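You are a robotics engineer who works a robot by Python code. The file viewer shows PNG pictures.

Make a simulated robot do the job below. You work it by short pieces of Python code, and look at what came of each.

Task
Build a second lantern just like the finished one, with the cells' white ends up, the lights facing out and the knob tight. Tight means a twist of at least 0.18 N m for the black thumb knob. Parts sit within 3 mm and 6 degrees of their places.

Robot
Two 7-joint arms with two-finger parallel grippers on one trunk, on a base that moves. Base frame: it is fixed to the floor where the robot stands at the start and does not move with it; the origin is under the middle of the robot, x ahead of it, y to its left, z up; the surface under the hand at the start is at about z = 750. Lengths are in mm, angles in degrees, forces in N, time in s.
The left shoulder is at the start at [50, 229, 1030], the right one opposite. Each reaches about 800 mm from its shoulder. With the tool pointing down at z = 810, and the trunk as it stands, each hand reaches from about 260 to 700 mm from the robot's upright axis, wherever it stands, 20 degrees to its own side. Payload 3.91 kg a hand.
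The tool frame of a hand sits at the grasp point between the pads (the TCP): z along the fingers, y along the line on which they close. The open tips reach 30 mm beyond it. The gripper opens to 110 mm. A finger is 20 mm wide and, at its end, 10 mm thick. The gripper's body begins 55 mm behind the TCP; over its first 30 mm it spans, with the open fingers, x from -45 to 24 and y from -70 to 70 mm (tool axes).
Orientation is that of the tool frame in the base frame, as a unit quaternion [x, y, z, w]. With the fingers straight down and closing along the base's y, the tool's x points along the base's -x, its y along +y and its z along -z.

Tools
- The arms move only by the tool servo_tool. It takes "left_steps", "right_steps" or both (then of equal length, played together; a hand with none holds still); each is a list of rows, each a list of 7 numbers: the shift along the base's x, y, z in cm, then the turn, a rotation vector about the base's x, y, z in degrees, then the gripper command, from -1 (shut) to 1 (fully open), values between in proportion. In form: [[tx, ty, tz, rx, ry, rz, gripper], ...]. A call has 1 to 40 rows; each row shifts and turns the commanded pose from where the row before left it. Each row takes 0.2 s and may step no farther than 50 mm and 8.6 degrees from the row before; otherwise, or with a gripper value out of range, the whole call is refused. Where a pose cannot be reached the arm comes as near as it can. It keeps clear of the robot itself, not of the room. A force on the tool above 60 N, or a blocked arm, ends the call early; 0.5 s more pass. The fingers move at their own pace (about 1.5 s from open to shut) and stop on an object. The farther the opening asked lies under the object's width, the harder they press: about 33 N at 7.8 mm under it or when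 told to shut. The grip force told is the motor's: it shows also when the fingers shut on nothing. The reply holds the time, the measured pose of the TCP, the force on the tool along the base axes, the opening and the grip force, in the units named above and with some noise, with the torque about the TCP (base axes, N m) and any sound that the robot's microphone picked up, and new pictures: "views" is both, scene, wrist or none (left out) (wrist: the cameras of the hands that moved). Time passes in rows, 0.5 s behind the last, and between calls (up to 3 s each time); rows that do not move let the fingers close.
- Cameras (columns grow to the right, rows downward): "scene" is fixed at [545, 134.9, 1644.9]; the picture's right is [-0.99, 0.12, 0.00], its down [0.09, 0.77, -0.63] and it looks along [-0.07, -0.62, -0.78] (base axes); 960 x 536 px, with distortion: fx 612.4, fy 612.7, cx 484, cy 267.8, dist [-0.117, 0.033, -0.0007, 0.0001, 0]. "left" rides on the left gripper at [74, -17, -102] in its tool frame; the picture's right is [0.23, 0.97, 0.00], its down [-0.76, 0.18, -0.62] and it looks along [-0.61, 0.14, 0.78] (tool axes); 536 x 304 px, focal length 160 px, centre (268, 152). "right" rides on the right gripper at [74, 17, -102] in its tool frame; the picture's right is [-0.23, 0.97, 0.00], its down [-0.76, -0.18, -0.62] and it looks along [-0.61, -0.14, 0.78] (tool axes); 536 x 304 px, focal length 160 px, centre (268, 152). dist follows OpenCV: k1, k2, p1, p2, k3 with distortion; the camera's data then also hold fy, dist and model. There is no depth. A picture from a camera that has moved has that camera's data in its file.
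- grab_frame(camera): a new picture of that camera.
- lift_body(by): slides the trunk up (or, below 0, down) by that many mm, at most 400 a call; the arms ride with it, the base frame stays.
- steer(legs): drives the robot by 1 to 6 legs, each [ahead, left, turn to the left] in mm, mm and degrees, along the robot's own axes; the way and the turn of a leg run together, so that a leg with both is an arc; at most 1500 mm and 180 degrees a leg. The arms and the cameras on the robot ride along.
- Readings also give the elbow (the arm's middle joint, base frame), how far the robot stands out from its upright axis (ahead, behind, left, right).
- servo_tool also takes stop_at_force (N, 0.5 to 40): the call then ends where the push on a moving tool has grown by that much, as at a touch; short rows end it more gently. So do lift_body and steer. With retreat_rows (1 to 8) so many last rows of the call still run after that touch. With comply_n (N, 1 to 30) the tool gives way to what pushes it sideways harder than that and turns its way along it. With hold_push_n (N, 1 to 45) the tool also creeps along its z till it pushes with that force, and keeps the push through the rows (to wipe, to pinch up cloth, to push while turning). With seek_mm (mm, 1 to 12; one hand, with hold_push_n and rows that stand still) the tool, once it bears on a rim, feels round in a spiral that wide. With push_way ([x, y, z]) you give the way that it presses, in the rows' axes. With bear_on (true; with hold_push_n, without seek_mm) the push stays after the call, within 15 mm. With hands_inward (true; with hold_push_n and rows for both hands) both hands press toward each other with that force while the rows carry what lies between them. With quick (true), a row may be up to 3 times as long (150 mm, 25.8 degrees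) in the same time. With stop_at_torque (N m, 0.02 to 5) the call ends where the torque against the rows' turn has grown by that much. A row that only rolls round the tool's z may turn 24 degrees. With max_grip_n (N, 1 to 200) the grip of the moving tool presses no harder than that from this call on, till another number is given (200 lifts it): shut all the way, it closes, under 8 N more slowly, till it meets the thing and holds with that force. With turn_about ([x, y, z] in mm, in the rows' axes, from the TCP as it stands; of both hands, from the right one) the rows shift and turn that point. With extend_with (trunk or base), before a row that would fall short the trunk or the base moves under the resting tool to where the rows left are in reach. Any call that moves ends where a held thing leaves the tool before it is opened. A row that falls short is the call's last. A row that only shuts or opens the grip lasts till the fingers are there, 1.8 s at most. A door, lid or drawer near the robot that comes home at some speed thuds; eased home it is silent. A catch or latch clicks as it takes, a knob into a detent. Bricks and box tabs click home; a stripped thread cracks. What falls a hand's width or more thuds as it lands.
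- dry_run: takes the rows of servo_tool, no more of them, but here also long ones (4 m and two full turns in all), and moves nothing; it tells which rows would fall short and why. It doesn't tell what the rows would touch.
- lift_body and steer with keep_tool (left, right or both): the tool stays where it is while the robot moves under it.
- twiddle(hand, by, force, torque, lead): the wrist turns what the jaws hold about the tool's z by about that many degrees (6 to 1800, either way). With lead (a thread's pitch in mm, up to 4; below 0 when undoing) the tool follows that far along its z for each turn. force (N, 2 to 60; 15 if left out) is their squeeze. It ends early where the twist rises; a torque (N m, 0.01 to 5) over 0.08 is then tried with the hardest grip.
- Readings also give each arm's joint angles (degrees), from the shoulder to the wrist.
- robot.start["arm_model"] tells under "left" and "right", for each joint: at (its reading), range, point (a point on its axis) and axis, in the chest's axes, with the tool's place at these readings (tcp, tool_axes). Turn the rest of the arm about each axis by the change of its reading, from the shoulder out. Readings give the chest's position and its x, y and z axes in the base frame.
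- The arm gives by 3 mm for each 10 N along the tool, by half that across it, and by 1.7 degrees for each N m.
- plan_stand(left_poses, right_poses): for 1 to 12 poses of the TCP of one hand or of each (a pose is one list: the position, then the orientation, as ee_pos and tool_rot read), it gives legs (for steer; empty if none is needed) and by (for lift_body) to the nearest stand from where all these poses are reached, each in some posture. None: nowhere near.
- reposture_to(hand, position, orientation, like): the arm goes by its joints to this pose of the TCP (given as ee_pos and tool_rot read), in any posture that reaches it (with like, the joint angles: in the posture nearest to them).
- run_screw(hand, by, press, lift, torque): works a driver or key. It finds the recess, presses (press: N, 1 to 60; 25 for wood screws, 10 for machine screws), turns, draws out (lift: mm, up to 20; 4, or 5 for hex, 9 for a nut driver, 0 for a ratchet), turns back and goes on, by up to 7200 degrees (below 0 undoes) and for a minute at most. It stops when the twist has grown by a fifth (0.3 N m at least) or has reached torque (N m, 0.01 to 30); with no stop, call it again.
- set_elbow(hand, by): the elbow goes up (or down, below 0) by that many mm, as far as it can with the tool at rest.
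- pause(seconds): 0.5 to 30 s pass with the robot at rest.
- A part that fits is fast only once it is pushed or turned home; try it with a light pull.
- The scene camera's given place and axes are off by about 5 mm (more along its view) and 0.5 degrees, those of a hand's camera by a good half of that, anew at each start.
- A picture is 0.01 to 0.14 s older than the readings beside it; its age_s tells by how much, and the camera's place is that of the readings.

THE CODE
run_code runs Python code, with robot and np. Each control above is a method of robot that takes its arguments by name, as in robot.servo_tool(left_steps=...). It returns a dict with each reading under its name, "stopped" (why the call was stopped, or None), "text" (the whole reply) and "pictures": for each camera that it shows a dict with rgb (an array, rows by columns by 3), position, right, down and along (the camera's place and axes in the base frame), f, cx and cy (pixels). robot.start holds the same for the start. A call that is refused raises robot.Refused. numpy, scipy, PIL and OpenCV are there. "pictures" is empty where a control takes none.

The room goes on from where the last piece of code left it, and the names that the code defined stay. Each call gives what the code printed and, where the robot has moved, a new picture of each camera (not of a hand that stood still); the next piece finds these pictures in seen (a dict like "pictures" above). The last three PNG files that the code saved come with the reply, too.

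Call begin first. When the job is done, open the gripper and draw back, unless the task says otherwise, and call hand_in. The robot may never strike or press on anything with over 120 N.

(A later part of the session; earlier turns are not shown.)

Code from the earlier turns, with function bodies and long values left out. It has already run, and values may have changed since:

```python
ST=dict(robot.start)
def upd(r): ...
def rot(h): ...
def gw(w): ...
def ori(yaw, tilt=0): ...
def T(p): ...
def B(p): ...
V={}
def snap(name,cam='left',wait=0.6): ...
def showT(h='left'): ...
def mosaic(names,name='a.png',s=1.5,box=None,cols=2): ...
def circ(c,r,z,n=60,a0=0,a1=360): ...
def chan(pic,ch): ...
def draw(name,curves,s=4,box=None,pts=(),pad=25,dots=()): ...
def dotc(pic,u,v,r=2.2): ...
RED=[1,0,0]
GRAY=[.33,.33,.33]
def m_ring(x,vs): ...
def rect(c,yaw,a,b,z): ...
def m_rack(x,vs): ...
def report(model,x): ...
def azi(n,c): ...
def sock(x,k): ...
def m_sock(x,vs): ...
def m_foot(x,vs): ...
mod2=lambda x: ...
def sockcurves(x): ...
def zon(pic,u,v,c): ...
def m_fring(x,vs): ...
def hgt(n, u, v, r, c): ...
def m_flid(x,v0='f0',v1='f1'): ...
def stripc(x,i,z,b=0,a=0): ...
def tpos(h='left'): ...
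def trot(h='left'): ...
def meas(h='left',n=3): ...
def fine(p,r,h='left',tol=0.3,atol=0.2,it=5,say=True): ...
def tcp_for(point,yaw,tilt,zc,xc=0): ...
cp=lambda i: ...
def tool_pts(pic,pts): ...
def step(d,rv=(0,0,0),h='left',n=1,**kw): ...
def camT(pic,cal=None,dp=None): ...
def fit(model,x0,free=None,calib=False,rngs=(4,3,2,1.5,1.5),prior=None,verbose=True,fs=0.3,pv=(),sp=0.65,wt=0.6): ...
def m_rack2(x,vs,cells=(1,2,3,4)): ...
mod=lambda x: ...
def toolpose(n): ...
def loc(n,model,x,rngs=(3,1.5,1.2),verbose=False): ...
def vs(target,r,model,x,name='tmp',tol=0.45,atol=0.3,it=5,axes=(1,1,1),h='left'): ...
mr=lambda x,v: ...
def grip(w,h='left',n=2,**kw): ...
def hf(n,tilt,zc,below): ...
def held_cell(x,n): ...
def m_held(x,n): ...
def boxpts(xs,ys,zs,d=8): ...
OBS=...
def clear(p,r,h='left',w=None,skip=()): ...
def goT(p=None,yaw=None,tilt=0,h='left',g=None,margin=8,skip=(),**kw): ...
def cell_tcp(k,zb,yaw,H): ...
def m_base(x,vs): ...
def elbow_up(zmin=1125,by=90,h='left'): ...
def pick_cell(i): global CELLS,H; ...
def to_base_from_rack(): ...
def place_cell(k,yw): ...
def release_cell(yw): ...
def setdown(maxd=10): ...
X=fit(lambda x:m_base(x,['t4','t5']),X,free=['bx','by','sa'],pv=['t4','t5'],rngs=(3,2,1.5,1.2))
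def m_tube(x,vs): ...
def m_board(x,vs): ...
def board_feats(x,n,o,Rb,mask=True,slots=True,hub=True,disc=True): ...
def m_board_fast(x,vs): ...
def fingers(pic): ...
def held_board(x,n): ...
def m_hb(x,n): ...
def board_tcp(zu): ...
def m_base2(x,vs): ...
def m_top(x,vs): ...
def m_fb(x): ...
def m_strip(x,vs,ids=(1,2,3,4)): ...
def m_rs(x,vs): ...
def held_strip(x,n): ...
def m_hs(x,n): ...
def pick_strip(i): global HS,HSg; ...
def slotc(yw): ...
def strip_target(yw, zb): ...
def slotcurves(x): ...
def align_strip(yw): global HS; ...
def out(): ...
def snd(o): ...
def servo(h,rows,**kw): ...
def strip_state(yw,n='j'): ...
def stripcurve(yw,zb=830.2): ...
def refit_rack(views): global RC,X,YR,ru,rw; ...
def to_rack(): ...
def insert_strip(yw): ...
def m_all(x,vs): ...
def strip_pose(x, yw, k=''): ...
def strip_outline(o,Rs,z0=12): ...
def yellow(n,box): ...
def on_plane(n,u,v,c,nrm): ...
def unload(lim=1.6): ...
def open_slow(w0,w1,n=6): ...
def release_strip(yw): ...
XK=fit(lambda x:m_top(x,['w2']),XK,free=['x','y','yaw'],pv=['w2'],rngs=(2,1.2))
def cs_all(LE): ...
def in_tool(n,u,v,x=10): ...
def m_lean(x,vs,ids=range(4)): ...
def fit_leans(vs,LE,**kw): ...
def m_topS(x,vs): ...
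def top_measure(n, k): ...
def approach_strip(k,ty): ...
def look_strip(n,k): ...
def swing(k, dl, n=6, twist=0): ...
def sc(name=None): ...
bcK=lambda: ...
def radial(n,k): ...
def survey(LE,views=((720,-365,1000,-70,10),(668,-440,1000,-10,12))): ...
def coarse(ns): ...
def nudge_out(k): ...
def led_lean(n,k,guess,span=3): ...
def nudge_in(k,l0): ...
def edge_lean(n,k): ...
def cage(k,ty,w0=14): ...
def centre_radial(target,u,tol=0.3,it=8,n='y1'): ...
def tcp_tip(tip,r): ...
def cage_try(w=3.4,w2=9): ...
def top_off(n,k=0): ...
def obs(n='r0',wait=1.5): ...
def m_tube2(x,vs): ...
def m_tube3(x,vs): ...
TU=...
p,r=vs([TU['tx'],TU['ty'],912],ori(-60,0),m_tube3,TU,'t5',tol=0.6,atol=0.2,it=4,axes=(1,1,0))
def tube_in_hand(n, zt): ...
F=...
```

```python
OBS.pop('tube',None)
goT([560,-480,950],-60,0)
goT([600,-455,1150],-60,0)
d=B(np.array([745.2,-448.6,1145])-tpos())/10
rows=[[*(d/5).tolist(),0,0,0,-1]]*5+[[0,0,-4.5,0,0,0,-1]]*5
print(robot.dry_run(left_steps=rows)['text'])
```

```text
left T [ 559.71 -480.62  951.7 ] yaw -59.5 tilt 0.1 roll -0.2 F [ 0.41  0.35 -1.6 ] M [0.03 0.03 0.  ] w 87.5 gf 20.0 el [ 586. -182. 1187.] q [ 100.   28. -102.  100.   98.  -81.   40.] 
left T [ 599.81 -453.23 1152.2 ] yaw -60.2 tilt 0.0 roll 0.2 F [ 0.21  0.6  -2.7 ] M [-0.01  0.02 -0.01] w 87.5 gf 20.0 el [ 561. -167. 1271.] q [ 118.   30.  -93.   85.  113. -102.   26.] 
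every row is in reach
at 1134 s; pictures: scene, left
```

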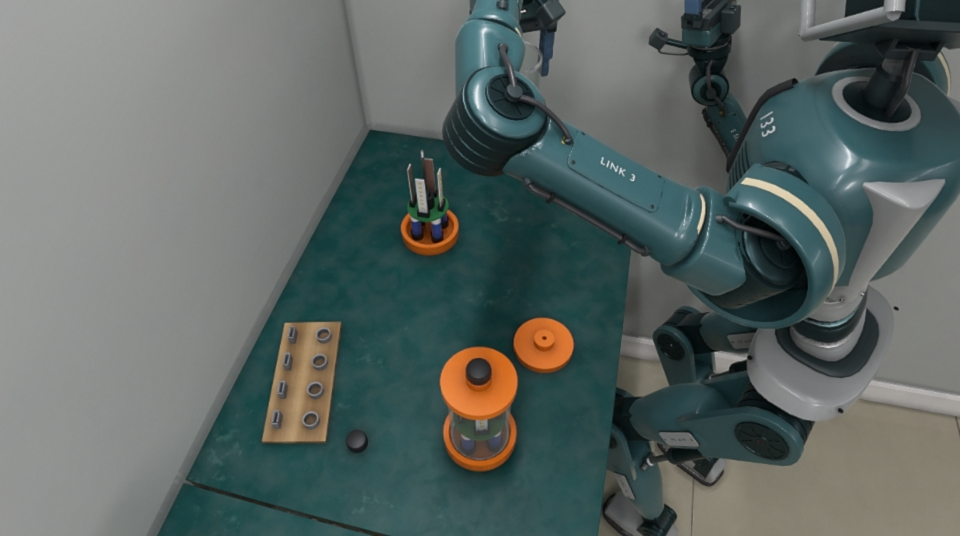

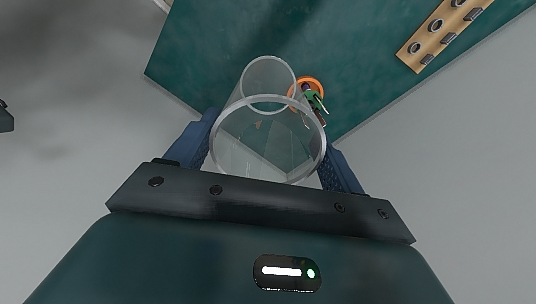

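```python
goT([745.2,-448.6,1148],-60,0,step=15)
snap('u0'); TH_,F=tube_in_hand('u0',-6.5)
mosaic([draw('u0',[f[1] for f in m_topS(XK,['u0'])],10,(225,45,315,135))],out(),cols=1)
print(X); print(XK)
```

```text
left T [ 743.93 -447.25 1145.  ] yaw -60.2 tilt -0.1 roll 0.1 F [-0.16 -0.16 -1.7 ] M [-0.01  0.03 -0.02] w 87.5 gf 19.5 el [ 566. -223. 1248.] q [ 112.   20.  -95.   45.  103. -106.   -5.] 
n 89 mad 0.11 ax=-0.55(0.25) ay=-0.11(0.22) bx=-0.88(0.23) by=0.23(0.17) z=-6.53(0.72)
{'bx': np.float64(745.2656196465709), 'by': np.float64(-448.76898652086254), 'bz': np.float64(773.5196680105597), 'R1': np.float64(55.042225085961135), 'R2': np.float64(46.90237849100421), 'rx': np.float64(861.5652458180025), 'ry': np.float64(-93.93361592788503), 'ryaw': np.float64(14.363635745180902), 'ra': np.float64(49.95559544947899), 'rb': np.float64(109.62553633591382), 'rz': np.float64(757.1183602056539), 'cr': np.float64(8.966329801400178), 'cz': np.float64(820.5470445533571), 'c1x': np.float64(856.2574531562406), 'c1y': np.float64(-177.6517064022617), 'c2x': np.float64(843.8791662358714), 'c2y': np.float64(-127.18108886277248), 'c3x': np.float64(831.4928295354149), 'c3y': np.float64(-76.7728366628208), 'c4x': np.float64(819.0165040347167), 'c4y': np.float64(-26.251048997703997), 'Rs': np.float64(27.94386289672161), 'sa': np.float64(46.633447402580146), 'so': np.float64(12.03118205354281), 'zf': np.float64(761.6488656688887), 'zt': np.float64(777.037796538672), 'z0': np.float64(751.9055136780981), 'cr2': np.float64(8.81679449545909)}
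{'x': np.float64(745.0278149213659), 'y': np.float64(-448.5436370508346), 'z': np.float64(827.1842206544025), 'yaw': np.float64(90.799499511412), 'th': 3, 'dr': np.float64(37.98339229670516), 'hr': np.float64(12.751458186085687), 'hz': np.float64(28.826358039825575), 'sq': np.float64(6.3019548146958195), 'sr': np.float64(26.90918861752775), 'st': np.float64(4.450315186267157), 'sl': np.float64(11.22333421818395), 'sz': np.float64(14.391312858675972)}
at 1137 s; pictures: scene, left, v051.png
```

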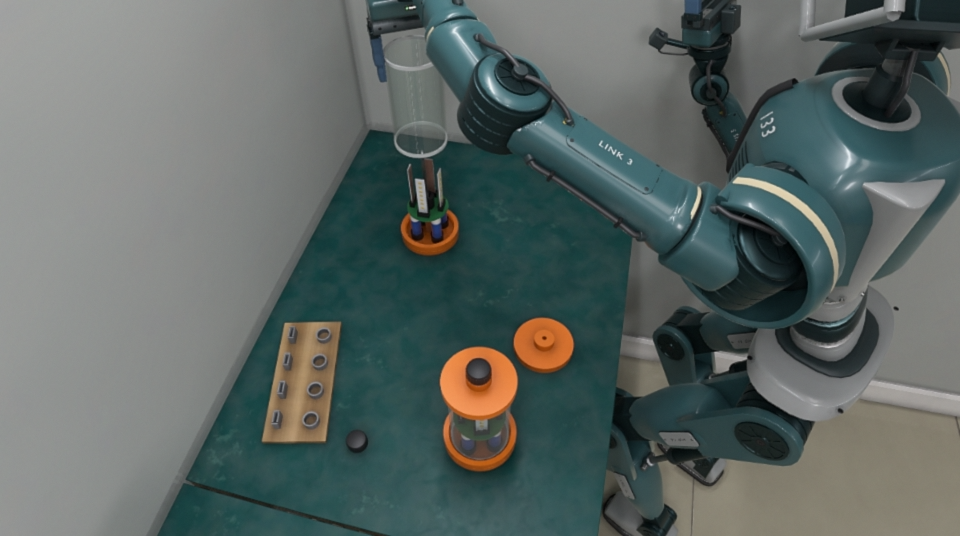

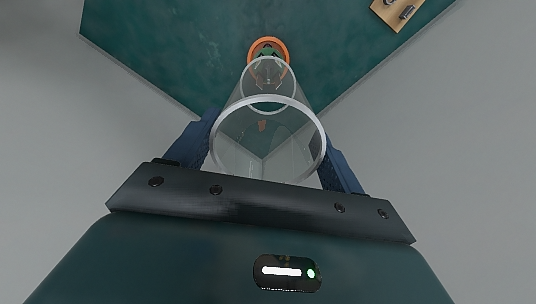

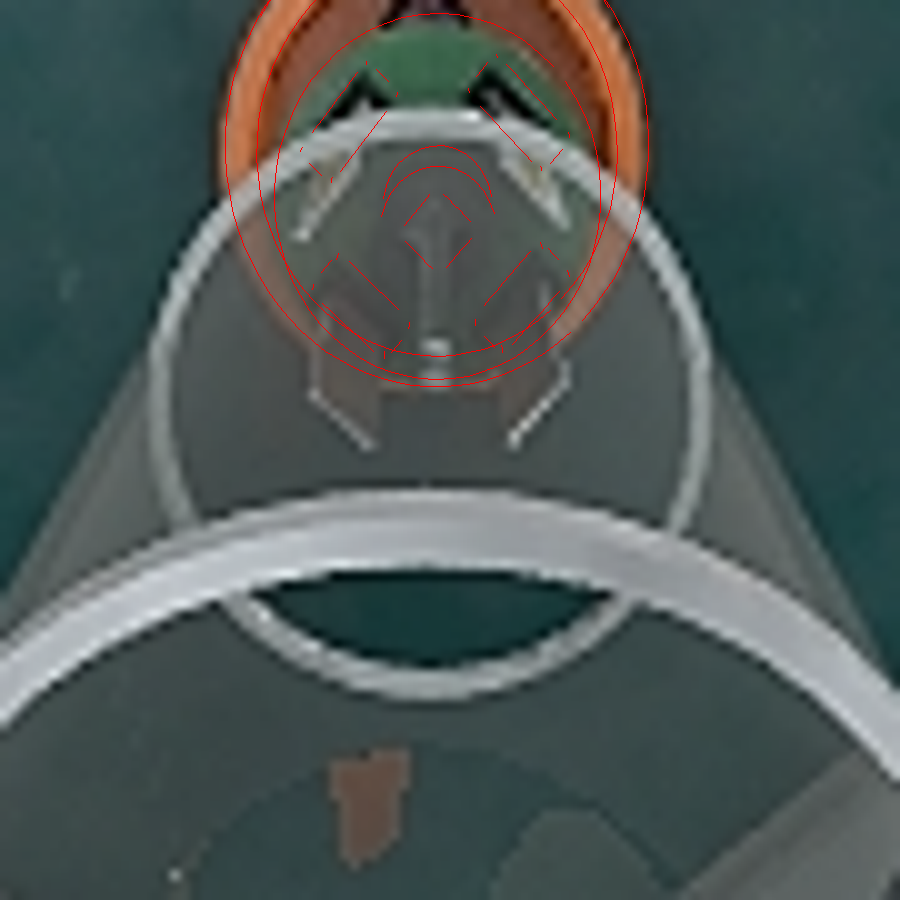

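```python
def m_near(x,vs,span=100):
    c=(x['bx'],x['by']); F=[]
    for n in vs:
        a=azi(n,c)
        F+=[([n],circ(c,x['R1'],x['bz'],30,a+65,a+span+15),circ(c,x['R1']-3,x['bz'],30,a+65,a+span+15),RED,1,12),
            ([n],circ(c,x['R1'],x['bz'],30,a-span-15,a-65),circ(c,x['R1']-3,x['bz'],30,a-span-15,a-65),RED,1,12),
            ([n],circ(c,x['R2'],x['bz'],50,a-span+20,a+span-20),circ(c,x['R2']+3,x['bz'],50,a-span+20,a+span-20),RED,1,12)]
    return F+m_foot(x,vs)
CB=np.array([X['bx'],X['by'],0])
def tube_err(n,model=None):
    snap(n); p,r=loc(n,model or (lambda x:m_near(x,[n])),X)
    b=p+r.apply([TH_['bx'],TH_['by'],159.5]); t=p+r.apply([TH_['ax'],TH_['ay'],-6.5]); ax=(t-b)/np.linalg.norm(t-b)
    rv=np.degrees(np.cross(ax,[0,0,1])); e=(CB-b)[:2]
    print('bottom z %.1f err'%b[2],np.round(e,2),'tilt fix',np.round(rv,2),'dp',np.round(V[n]['dp'],1),'F',np.round(T(ST['left_ft_force']),1))
    return e,rv,b
step([0,0,-55],n=6,stop_at_force=3); assert not ST['stopped']
e,rv,b=tube_err('u1')
mosaic([draw('u1',[f[1] for f in m_near(X,['u1'])],10,(225,25,315,125))],out(),cols=1)
```

```text
bottom z 931.6 err [1.46 2.3 ] tilt fix [ 0.03  0.41 -0.  ] dp [-0.3  0.1 -0.2] F [ 0.2 -0.2 -1.1]
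at 1140 s; pictures: scene, left, v052.png
```

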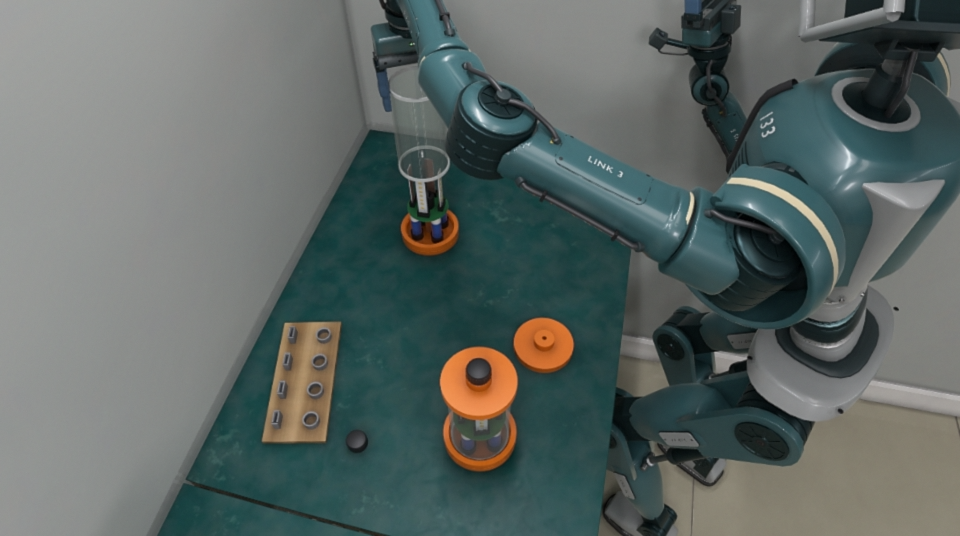

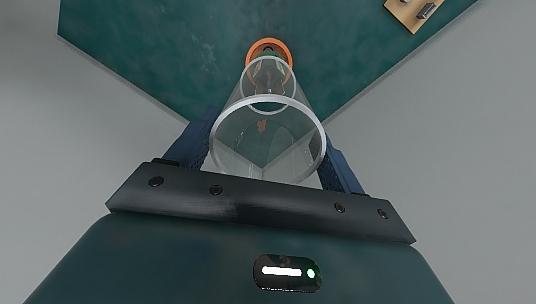

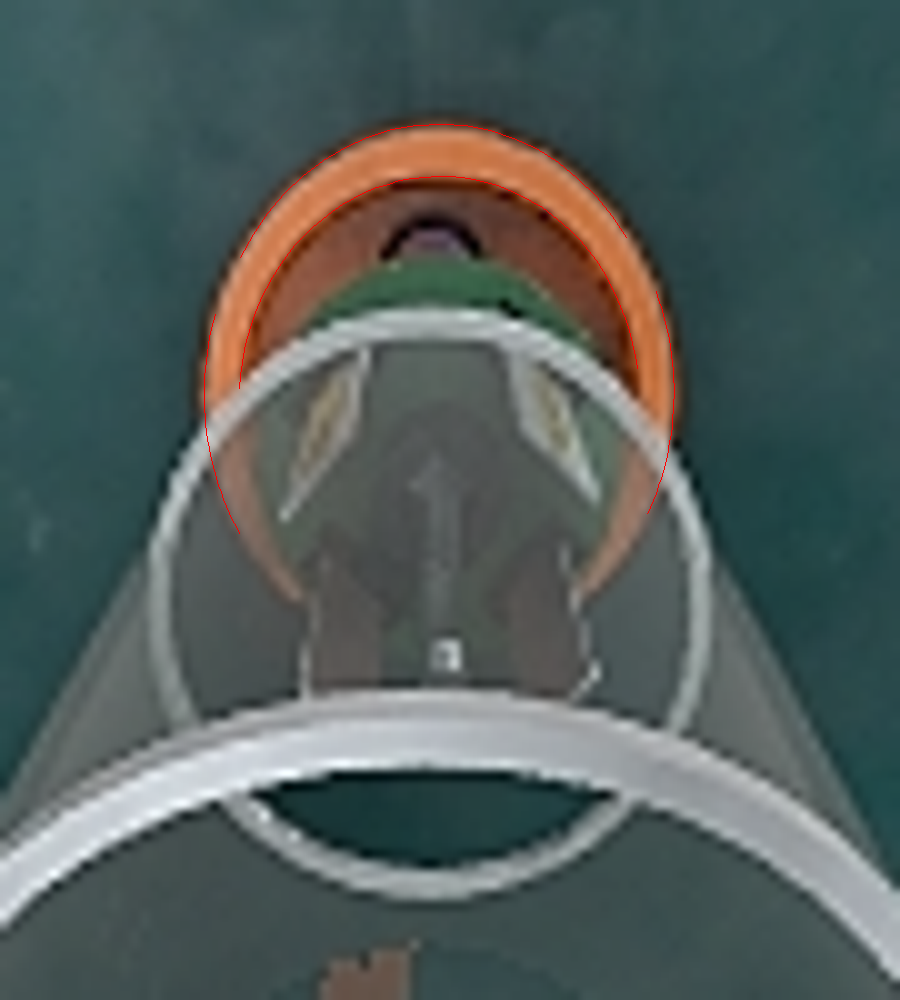

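```python
def tube_move(e,rv,dz,n=4,gain=1.0,**kw):
    rv=np.array(rv)*(np.linalg.norm(rv)>0.18)*gain
    db=np.cross(np.radians(rv),[0,0,-159.5])   # bottom's motion from the turn
    o=step(np.array([e[0]*gain,e[1]*gain,dz])-db,rv,n=n,stop_at_force=2.5,**kw); assert not o['stopped'],o['stopped']
tube_move(e,rv,-4); e,rv,b=tube_err('u1')
for dz in (-25,-25,-25):
    tube_move(e,rv,dz,gain=0.8); e,rv,b=tube_err('u1')
mosaic([draw('u1',[f[1] for f in m_near(X,['u1'])],10,(225,25,315,125))],out(),cols=1)
```

```text
bottom z 927.5 err [-1.4   0.84] tilt fix [ 0.19 -0.29  0.  ] dp [ 0.3  1.1 -0. ] F [-0.3  0.6 -1.6]
bottom z 903.3 err [-0.14  0.47] tilt fix [ 0.2  -0.24  0.  ] dp [-0.9 -0.6  0.3] F [-0.5  0.6 -1.3]
bottom z 877.2 err [0.66 0.94] tilt fix [ 0.05  0.23 -0.  ] dp [-1.   0.6 -0.7] F [-0.4  0.6 -1.9]
bottom z 852.9 err [ 0.03 -2.5 ] tilt fix [-0.41  0.15  0.  ] dp [-0.9  0.5  0. ] F [-0.4  0.2 -1.4]
at 1148 s; pictures: scene, left, v053.png
```

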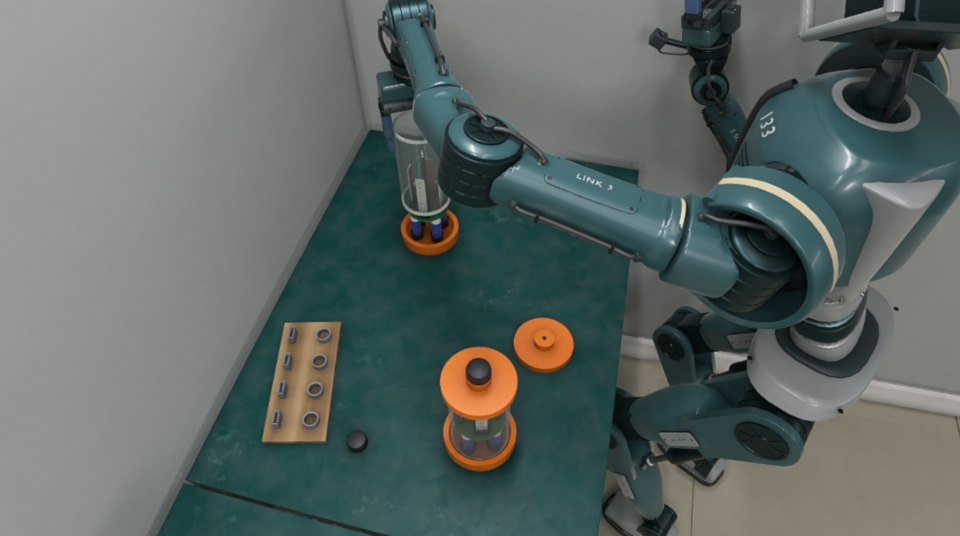

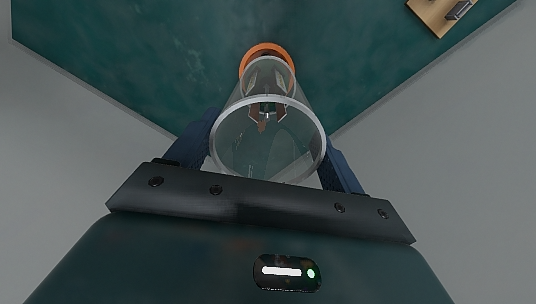

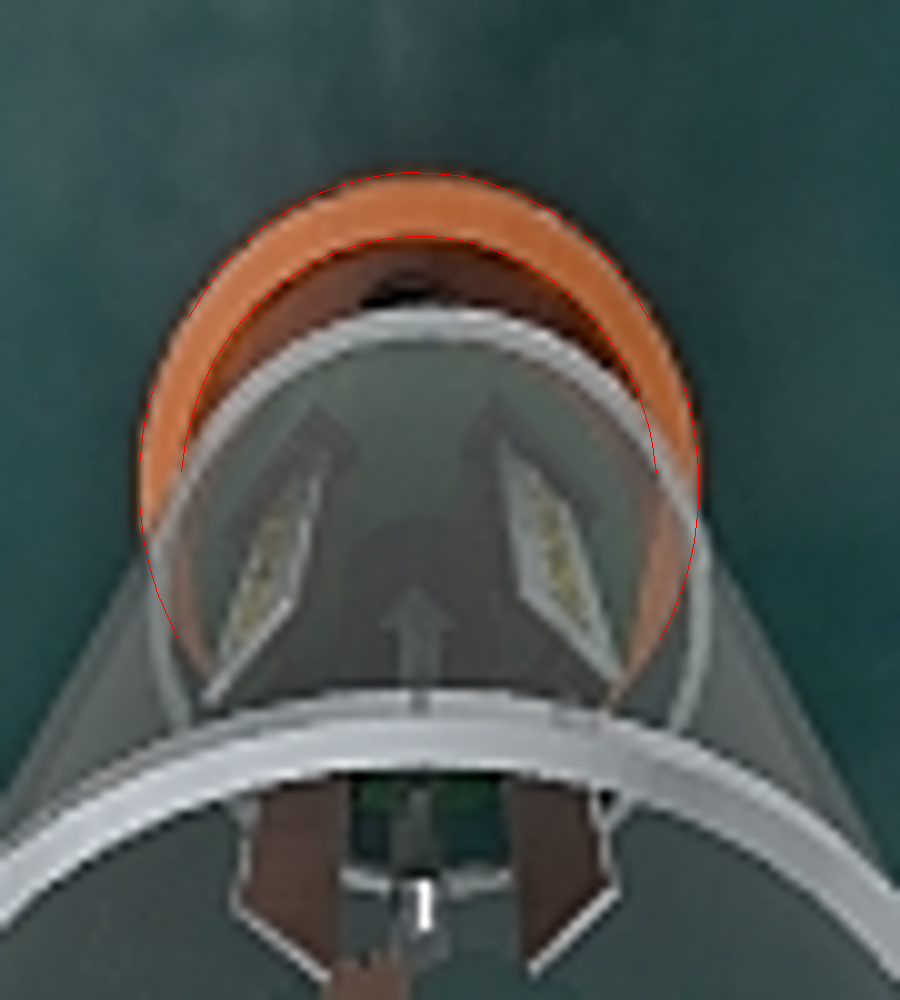

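```python
tube_move(e,rv,45,n=6); e,rv,b=tube_err('u1')
print('short calls, no stop_at_force')
for i in range(5):
    step([0,0,-10],n=6); e,rv,b=tube_err('u1')
tube_move(e,rv,50,n=6); e,rv,b=tube_err('u1')
print('short calls, stop_at_force')
for i in range(5):
    step([0,0,-10],n=6,stop_at_force=2.5); e,rv,b=tube_err('u1')
```

```text
bottom z 897.6 err [-0.55 -0.01] tilt fix [ 0.12 -0.36  0.  ] dp [ 0.   0.9 -0.4] F [ 0.3  0.2 -0.7]
short calls, no stop_at_force
bottom z 888.0 err [-0.25  1.73] tilt fix [ 0.17 -0.32  0.  ] dp [-0.7  0.6  0.2] F [-0.6 -0.2 -1.5]
bottom z 877.1 err [-0.94  1.17] tilt fix [ 0.12 -0.28  0.  ] dp [ 0.3 -0.1  0.1] F [ 0.   0.5 -1.7]
bottom z 867.8 err [-0.2   1.83] tilt fix [ 0.17 -0.28  0.  ] dp [-1.   0.6 -0.1] F [-0.   0.1 -0.9]
bottom z 857.9 err [-0.49  0.81] tilt fix [ 0.15 -0.27  0.  ] dp [-0.7  0.5 -0.1] F [-0.   0.1 -1.7]
bottom z 847.4 err [-0.33  1.14] tilt fix [ 0.17 -0.31  0.  ] dp [-0.3  0.6 -0.5] F [-0.  -0.5 -1. ]
bottom z 898.5 err [0.47 0.23] tilt fix [ 0.02  0.11 -0.  ] dp [ 0.3  0.4 -0.3] F [-0.7 -0.1 -1.8]
short calls, stop_at_force
bottom z 888.0 err [-0.28 -0.25] tilt fix [ 0.05  0.23 -0.  ] dp [-2.7  1.  -0.8] F [ 0.5 -0.7 -1.4]
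bottom z 876.7 err [-0.57 -0.09] tilt fix [ 0.03  0.12 -0.  ] dp [-0.2  1.1 -0.1] F [ 0.4  0.4 -1.4]
bottom z 866.0 err [-1.2   0.17] tilt fix [-0.04  0.15  0.  ] dp [-2.   0.5 -0.3] F [ 1.  -0.3 -1.5]
bottom z 856.4 err [-0.23 -0.7 ] tilt fix [ 0.06  0.15 -0.  ] dp [-1.1  1.1 -0.1] F [-0.4 -0.4 -1.6]
bottom z 845.6 err [-0.84 -0.49] tilt fix [-0.03  0.13  0.  ] dp [-0.2  1.   0.1] F [ 0.1 -0.8 -1.4]
at 1176 s; pictures: scene, left
```

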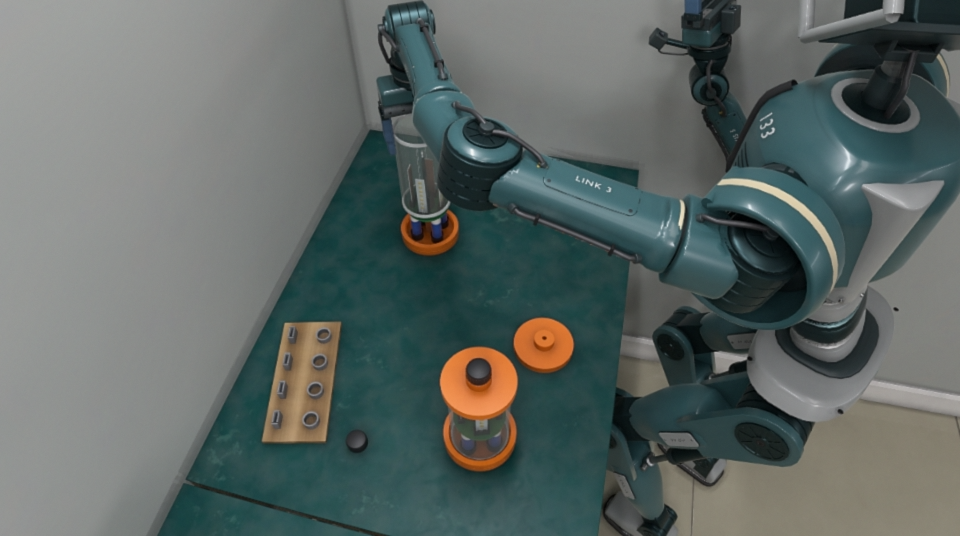

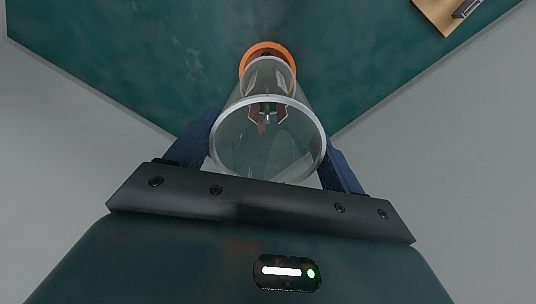

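```python
tube_move([-0.6,-0.3],[0,0,0],-9,n=6); e,rv,b=tube_err('u1')
assert np.linalg.norm(e)<1.5
for dz in (-12,-14,-14,-14):
    tube_move(np.clip(e*0.5,-0.6,0.6),[0,0,0],dz,n=8); e,rv,b=tube_err('u1')
    if np.linalg.norm(e)>1.9: break
mosaic([draw('u1',[f[1] for f in m_near(X,['u1'])],8,(215,35,325,185))],out(),cols=1)
```

```text
bottom z 836.9 err [-0.39  0.93] tilt fix [-0.11  0.1   0.  ] dp [-0.6 -0.8  1. ] F [-0.9 -0.7 -1.5]
bottom z 824.6 err [ 0.46 -0.76] tilt fix [-0.14  0.18  0.  ] dp [-1.3  0.7  0.3] F [ 0.3 -0.2 -2. ]
bottom z 811.2 err [ 0.17 -0.4 ] tilt fix [ 0.08  0.14 -0.  ] dp [-0.6  0.7  0.6] F [ 0.3 -0.2 -1.2]
bottom z 795.8 err [0.2  0.27] tilt fix [-0.05  0.1   0.  ] dp [-1.3  0.6 -0.2] F [ 0.6 -0.4 -2.4]
bottom z 781.9 err [ 0.34 -0.75] tilt fix [ 0.05  0.15 -0.  ] dp [-0.4  0.2  0.2] F [ 0.6  0.4 -2. ]
at 1189 s; pictures: scene, left, v054.png
```

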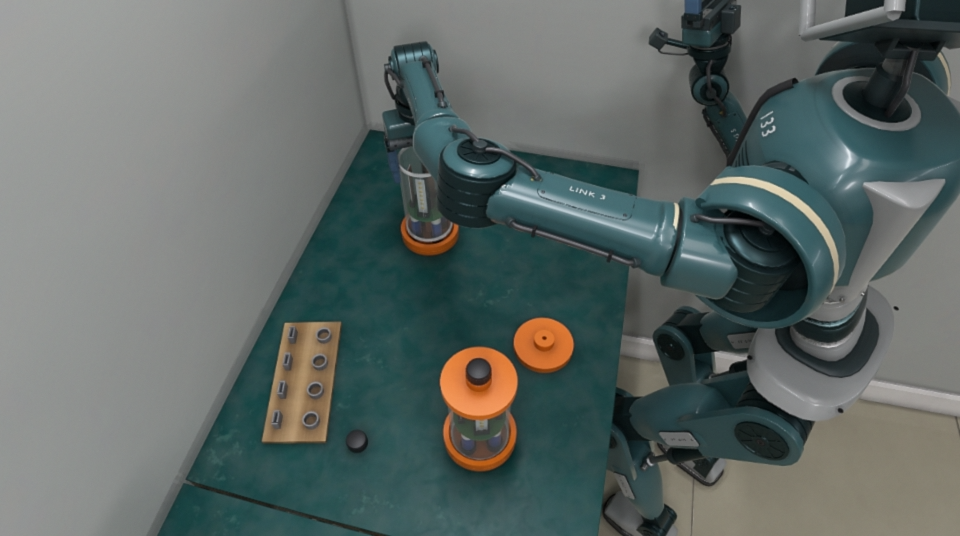

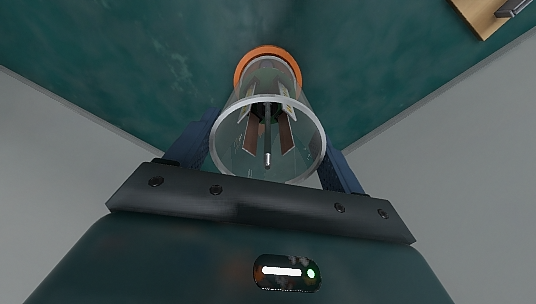

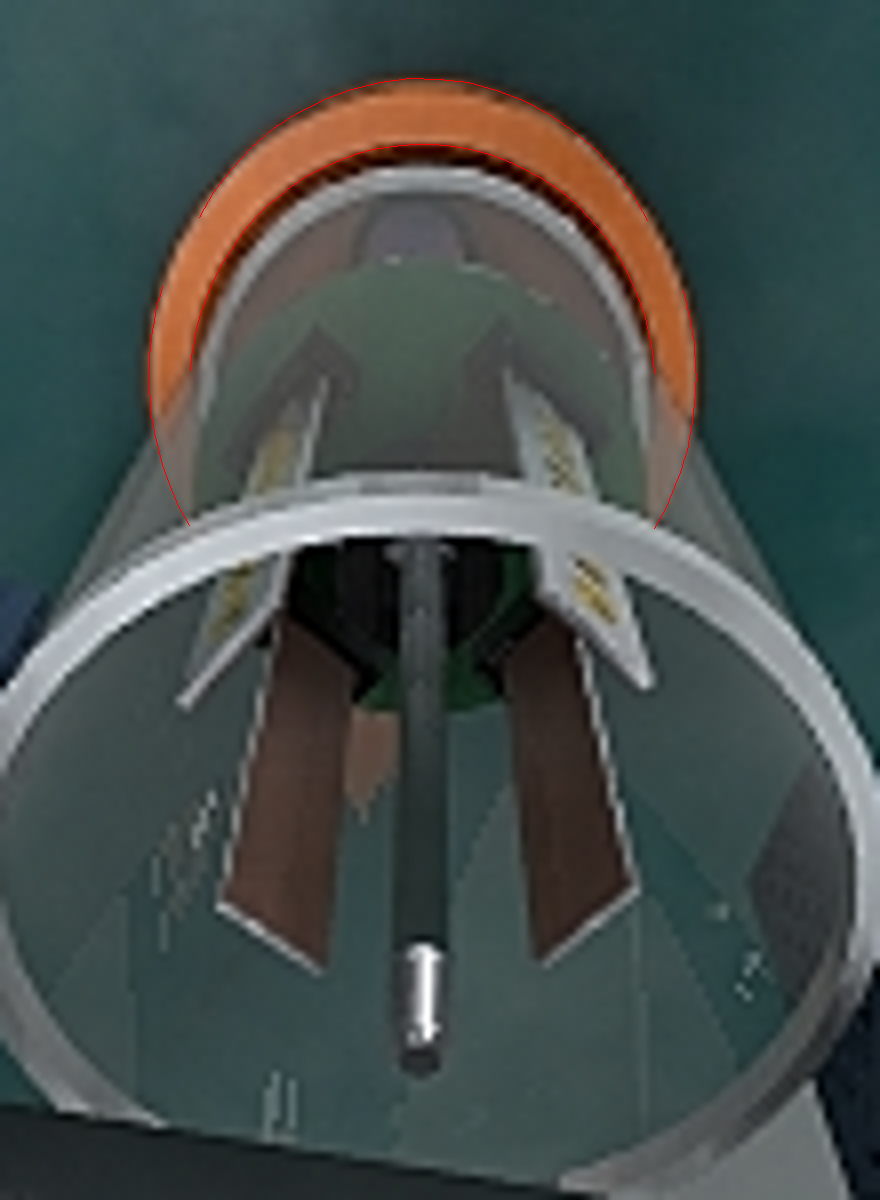

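```python
tube_move(np.clip(e*0.5,-0.6,0.6),[0,0,0],-12,n=10); e,rv,b=tube_err('u1')
tube_move(np.clip(e*0.5,-0.6,0.6),[0,0,0],-4.5,n=6); e,rv,b=tube_err('u1')
for i in range(8):
    step([0,0,-1.2],n=2); upd(robot.pause(seconds=0.6)); fz=ST['left_ft_force'][2]; print('fz',round(fz,1),end=' '); e,rv,b=tube_err('u1')
    if fz>0.0: break
mosaic([draw('u1',[f[1] for f in m_near(X,['u1'])],8,(215,35,325,185))],out(),cols=1)
```

```text
bottom z 771.9 err [-0.16  0.43] tilt fix [ 0.01  0.18 -0.  ] dp [-1.8  1.2  0.3] F [-0.1 -0.  -1.2]
bottom z 765.8 err [-0.15  0.37] tilt fix [ 0.02  0.16 -0.  ] dp [-0.  -0.1 -0.5] F [ 0.3 -0.2 -1.5]
fz -1.2 bottom z 764.4 err [ 0.03 -0.55] tilt fix [ 0.03  0.27 -0.  ] dp [-1.5  1.1  0.4] F [ 0.2 -1.  -1.7]
fz 2.5 bottom z 764.2 err [ 0.61 -0.3 ] tilt fix [ 0.16  0.28 -0.  ] dp [-0.6  0.8 -0. ] F [1.9 0.3 2.5]
at 1197 s; pictures: scene, left, v055.png
```

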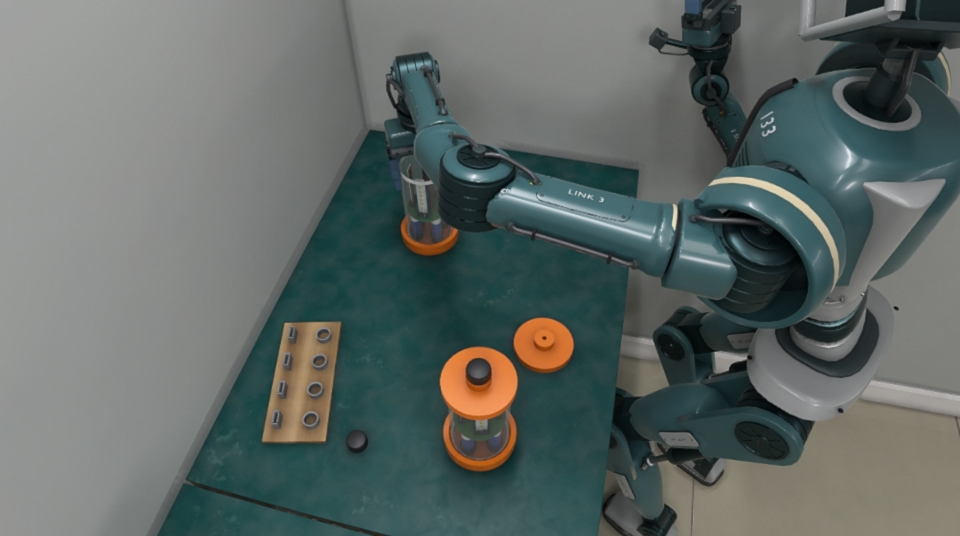

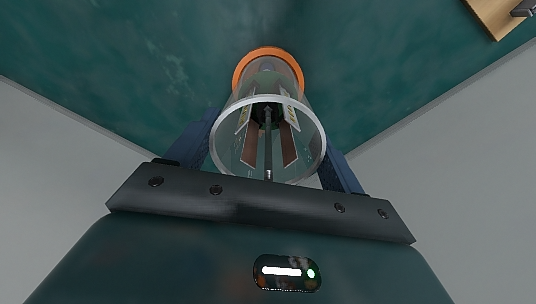

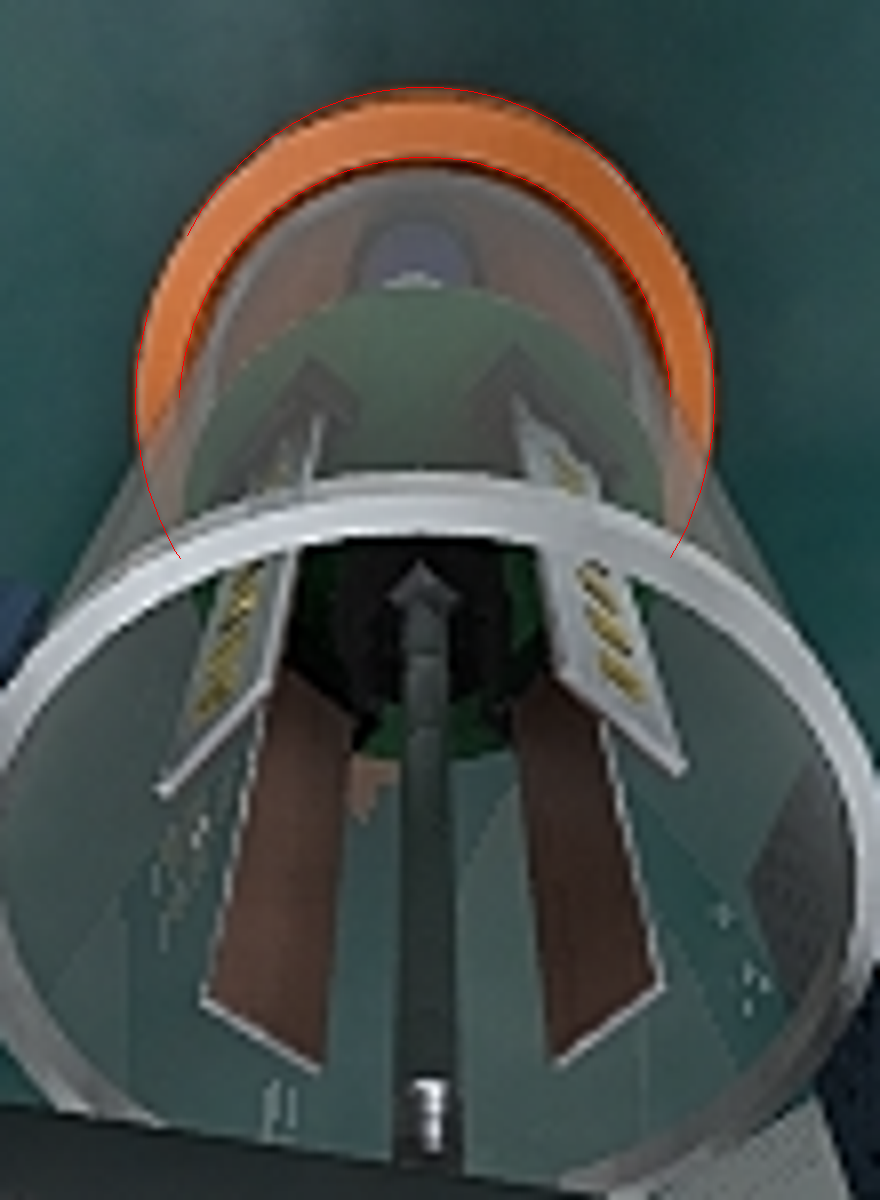

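```python
grip(0,n=4,max_grip_n=3); grip(108,n=10)
upd(robot.pause(seconds=1)); snap('u2')
step([0,0,30],n=6,stop_at_force=3); assert not ST['stopped']
step([0,0,60],n=6); grip(110,n=1,max_grip_n=200)
OBS['tube']=(X['bx'],X['by'],45,931)
goT([735,-425,1015],-70,4,g=1); snap('z0')
goT([715,-445,1015],-15,6,g=1); snap('z1')
ns=['z0','z1']
for n in ns: loc(n,lambda x:m_near(x,[n]),X)
LE=coarse(ns); print(LE); XL=fit_leans(ns,LE)
TV=dict(TU,tx=X['bx'],ty=X['by'],tz=930,t0=768)
TV=fit(lambda x:[f for i,f in enumerate(m_tube3(x,ns)) if i%4<2],TV,free=['tx','ty','tz'],rngs=(2,1.5,1.2)); print(TV['tx']-X['bx'],TV['ty']-X['by'])
```

```text
left T [ 743.99 -447.13  923.1 ] yaw -60.1 tilt -0.1 roll 0.1 F [1.48 0.62 2.5 ] M [ 0.02 -0.02 -0.02] w 87.3 gf 3.9 el [ 591. -192. 1149.] q [  93.   28. -101.   61.   97.  -82.    2.] 
left T [ 743.99 -447.13  923.1 ] yaw -60.1 tilt -0.1 roll 0.1 F [ 0.18  0.38 -0.4 ] M [ 0.03 -0.01  0.01] w 108.4 gf 0.1 el [ 591. -192. 1149.] q [  93.   28. -101.   61.   97.  -82.    2.] 
left T [ 746.53 -445.6  1011.5 ] yaw -60.1 tilt -0.1 roll 0.1 F [ 0.34  0.54 -0.1 ] M [0.02 0.01 0.  ] w 108.4 gf 0.1 el [ 587. -190. 1185.] q [100.  27. -97.  60.  99. -92.   2.] 
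left T [ 736.01 -425.55 1015.8 ] yaw -70.2 tilt 4.0 roll 0.2 F [-0.24 -0.83  0.  ] M [-0.01 -0.    0.  ] w 108.4 gf 0.0 el [ 591. -150. 1188.] q [102.  35. -97.  71.  99. -88.  -5.] 
left T [ 712.38 -446.12 1015.4 ] yaw -15.1 tilt 5.8 roll -0.1 F [-0.38 -0.13  0.1 ] M [-0.01 -0.01  0.02] w 108.4 gf 0.0 el [ 585. -159. 1199.] q [103.  33. -99.  77.  96. -87.  58.] 
[np.float64(0.2000000000000055), np.float64(5.329070518200751e-15), np.float64(5.329070518200751e-15), np.float64(5.329070518200751e-15)]
0 yaw 1 lean 0.1 side 0.1 twist 1.9 foot -0.1 0.1 z 830.4 | middle in -0.1 top in 0.0 lat -0.0
1 yaw 91 lean 0.0 side 0.2 twist -0.4 foot 0.1 -0.1 z 830.2 | middle in 0.1 top in 0.1 lat -0.4
2 yaw 181 lean 0.1 side -0.0 twist -0.2 foot -0.0 0.0 z 830.3 | middle in 0.1 top in 0.1 lat 0.1
3 yaw -89 lean 0.0 side -0.1 twist -0.6 foot -0.1 -0.1 z 830.2 | middle in -0.1 top in -0.1 lat 0.0
n 120 mad 0.20 tx=744.36(0.17) ty=-448.55(0.14) tz=930.19(0.29)
-0.907198558037976 0.2165540818797922
at 1211 s; pictures: scene, left, v056.png
```

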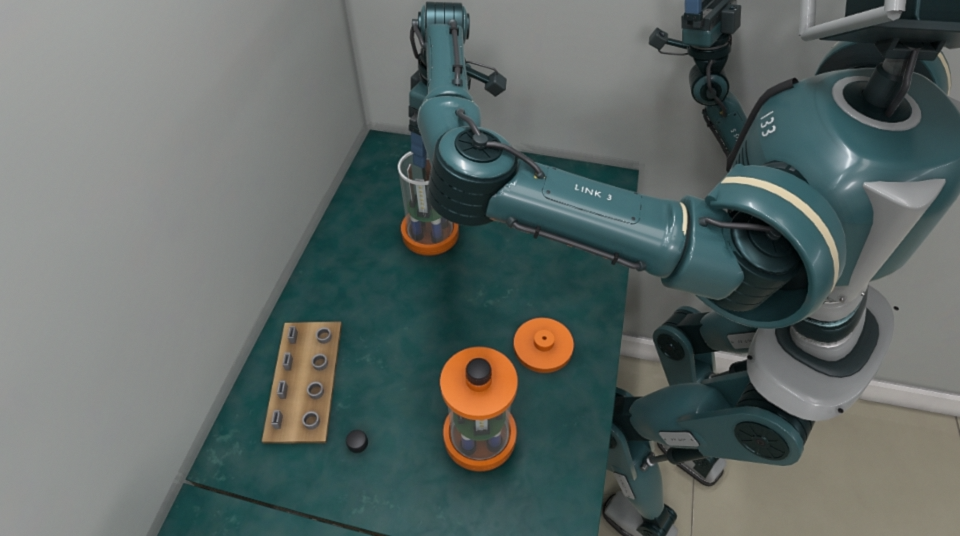

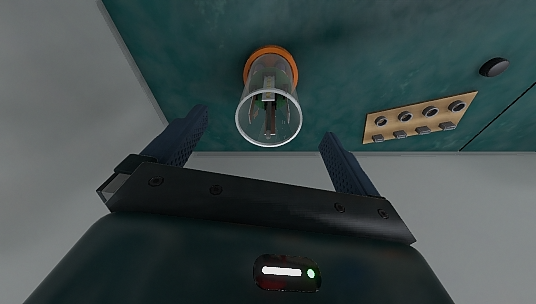

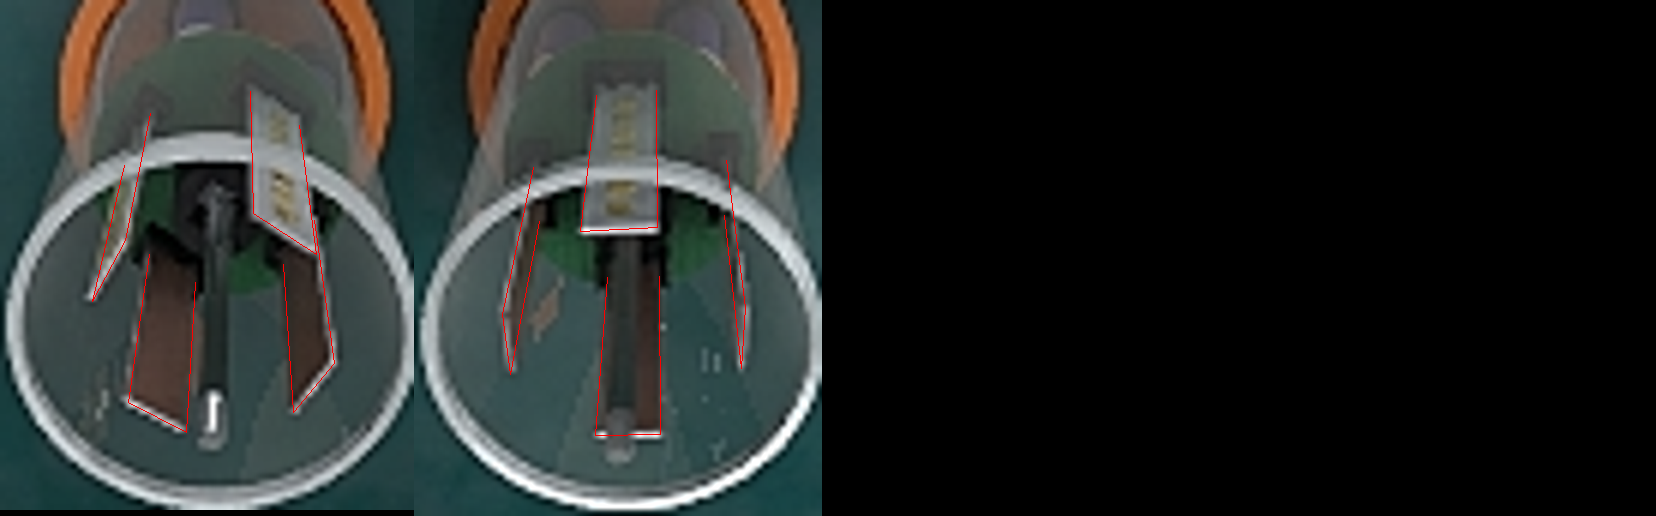

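```python
goT([745,-449,1000],-60,0,g=1); snap('z2')
goT([745,-449,1000],20,0,g=1); snap('z3')
for n in ('z2','z3'): loc(n,lambda x:m_near(x,[n])+[f for i,f in enumerate(m_tube3(TV,[n])) if i%4<2],X)
def rodm(n,c=CB,r=3,zt=960):
    return [circ(c,r,zt,20),circ(c,r,zt-15,20)]
mosaic([draw(n,rodm(n),16,pad=10) for n in ('z0','z1','z2','z3')],out(),cols=4)
goT([600,-380,1030],-60,0,g=gw(60))
goT([492,-246,900],-60,0,g=gw(60)); elbow_up(); snap('l0')
```

```text
left T [ 745.4  -450.24 1000.7 ] yaw -60.1 tilt 0.2 roll 0.1 F [-0.1   0.28  0.6 ] M [ 0.02 -0.03 -0.02] w 108.4 gf 0.1 el [ 587. -194. 1185.] q [100.  27. -99.  60. 100. -90.   2.] 
left T [ 745.62 -448.15  999.2 ] yaw 20.3 tilt 0.2 roll 0.1 F [-0.56 -0.51  0.1 ] M [ 0.01  0.03 -0.03] w 108.4 gf 0.0 el [ 583. -192. 1190.] q [ 100.   27. -101.   60.  101.  -89.   82.] 
left T [ 601.12 -379.23 1032.7 ] yaw -59.8 tilt 0.2 roll -0.0 F [-0.19  0.25  0.1 ] M [-0.04 -0.    0.  ] w 59.8 gf 0.0 el [ 575.  -79. 1200.] q [106.  48. -95. 107. 102. -93.  29.] 
left T [ 488.19 -247.35  895.3 ] yaw -60.2 tilt -0.2 roll 0.1 F [-0.42  0.91  0.  ] M [0.05 0.01 0.01] w 59.8 gf 0.0 el [ 513.   49. 1135.] q [  92.   75. -107.  143.   78.  -81.   38.]
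at 1222 s; pictures: scene, left, v057.png
```

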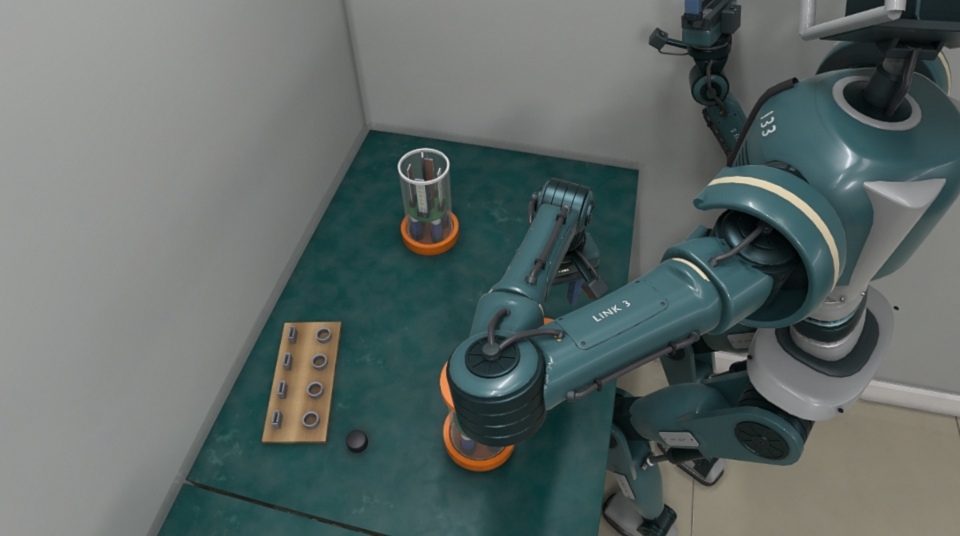

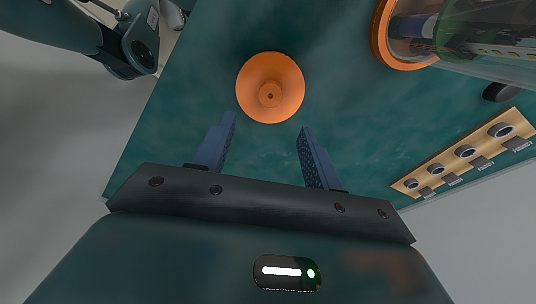

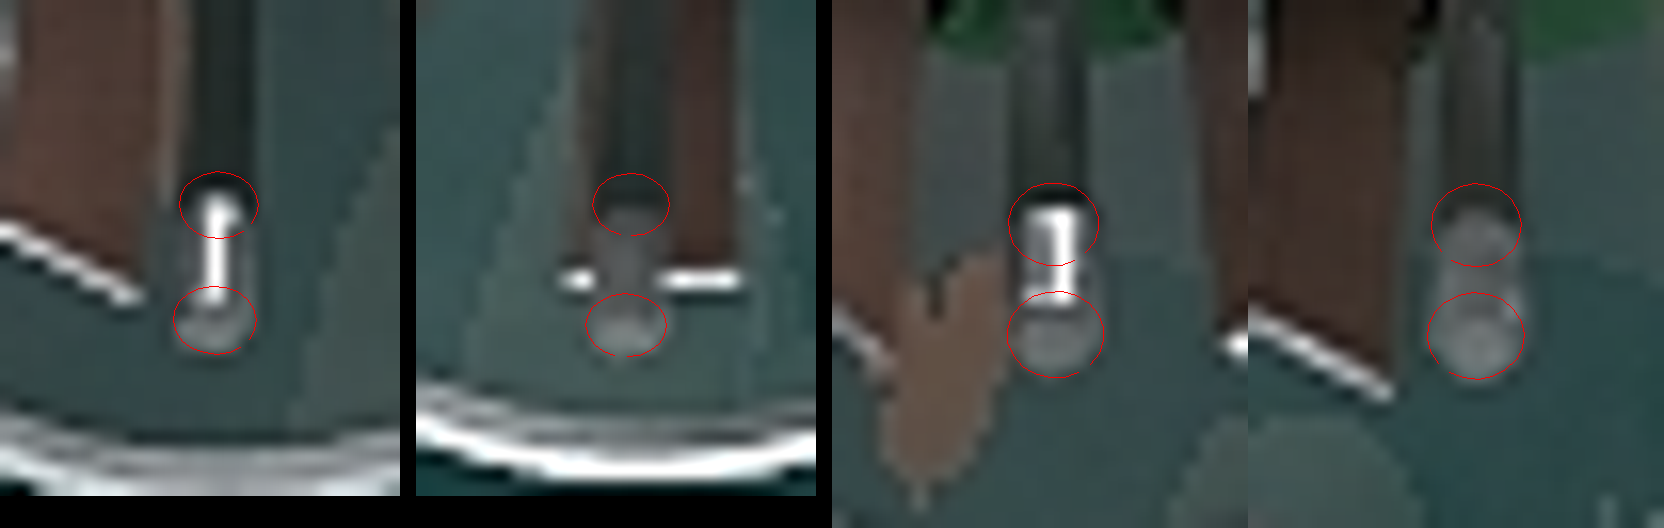

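```python
print([ (j['range']) for j in robot.start['arm_model']['left']['joints']] if 'joints' in robot.start['arm_model']['left'] else robot.start['arm_model']['left'].keys())
elbow_up(1200,by=50)
goT([492,-246,850],-60,0,g=gw(60)); snap('l1')
goT([492,-246,850],-20,0,g=gw(60)); snap('l2')
def m_lid(x,vs):
    F=[]; c=(x['x'],x['y'])
    for n in vs:
        a=azi(n,c); z1=x['z0']+x['h1']; z2=x['z0']+x['h2']
        F+=[([n],circ(c,x['r'],z1,44,a+70,a+290),circ(c,x['r']-3,z1,44,a+70,a+290),RED,1,12),
            ([n],circ(c,x['r'],x['z0'],16,a-35,a+35),circ(c,x['r']-3,x['z0'],16,a-35,a+35),RED,1,10),
            ([n],circ(c,x['br'],z2,24,a-80,a+80),circ(c,x['br']-2,z2,24,a-80,a+80),RED,1,4),
            ([n],circ(c,x['br'],z2,24,a+100,a+260),circ(c,x['br']-2,z2,24,a+100,a+260),RED,0,4),
            ([n],circ(c,x['hr'],z2,20),circ(c,x['hr']+2,z2,20),RED,1,8)]
    return F
LD=dict(x=492,y=-246,z0=752,h1=13,h2=26,r=50.5,br=15,hr=3.5)
mosaic([draw(n,[f[1] for f in m_lid(LD,[n])],6,pad=8) for n in ('l0','l1','l2')],out(),cols=3)
```

```text
dict_keys(['at', 'range', 'point', 'axis', 'slides', 'tcp', 'tool_axes'])
  elbow [ 511.   46. 1139.] -> [ 519.   35. 1190.]
left T [ 493.4  -244.99  853.  ] yaw -59.7 tilt 0.1 roll -0.1 F [-0.37  1.67 -0.4 ] M [-0.03 -0.02  0.  ] w 59.8 gf 0.1 el [ 528.   29. 1162.] q [ 107.   70. -135.  140.   72.  -67.   41.] 
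left T [ 491.85 -245.11  849.2 ] yaw -19.9 tilt -0.1 roll -0.0 F [-0.66 -0.55 -0.7 ] M [ 0.03 -0.02 -0.01] w 59.8 gf 0.0 el [ 523.   34. 1145.] q [  97.   72. -124.  140.   70.  -71.   80.]
at 1227 s; pictures: scene, left, v058.png
```

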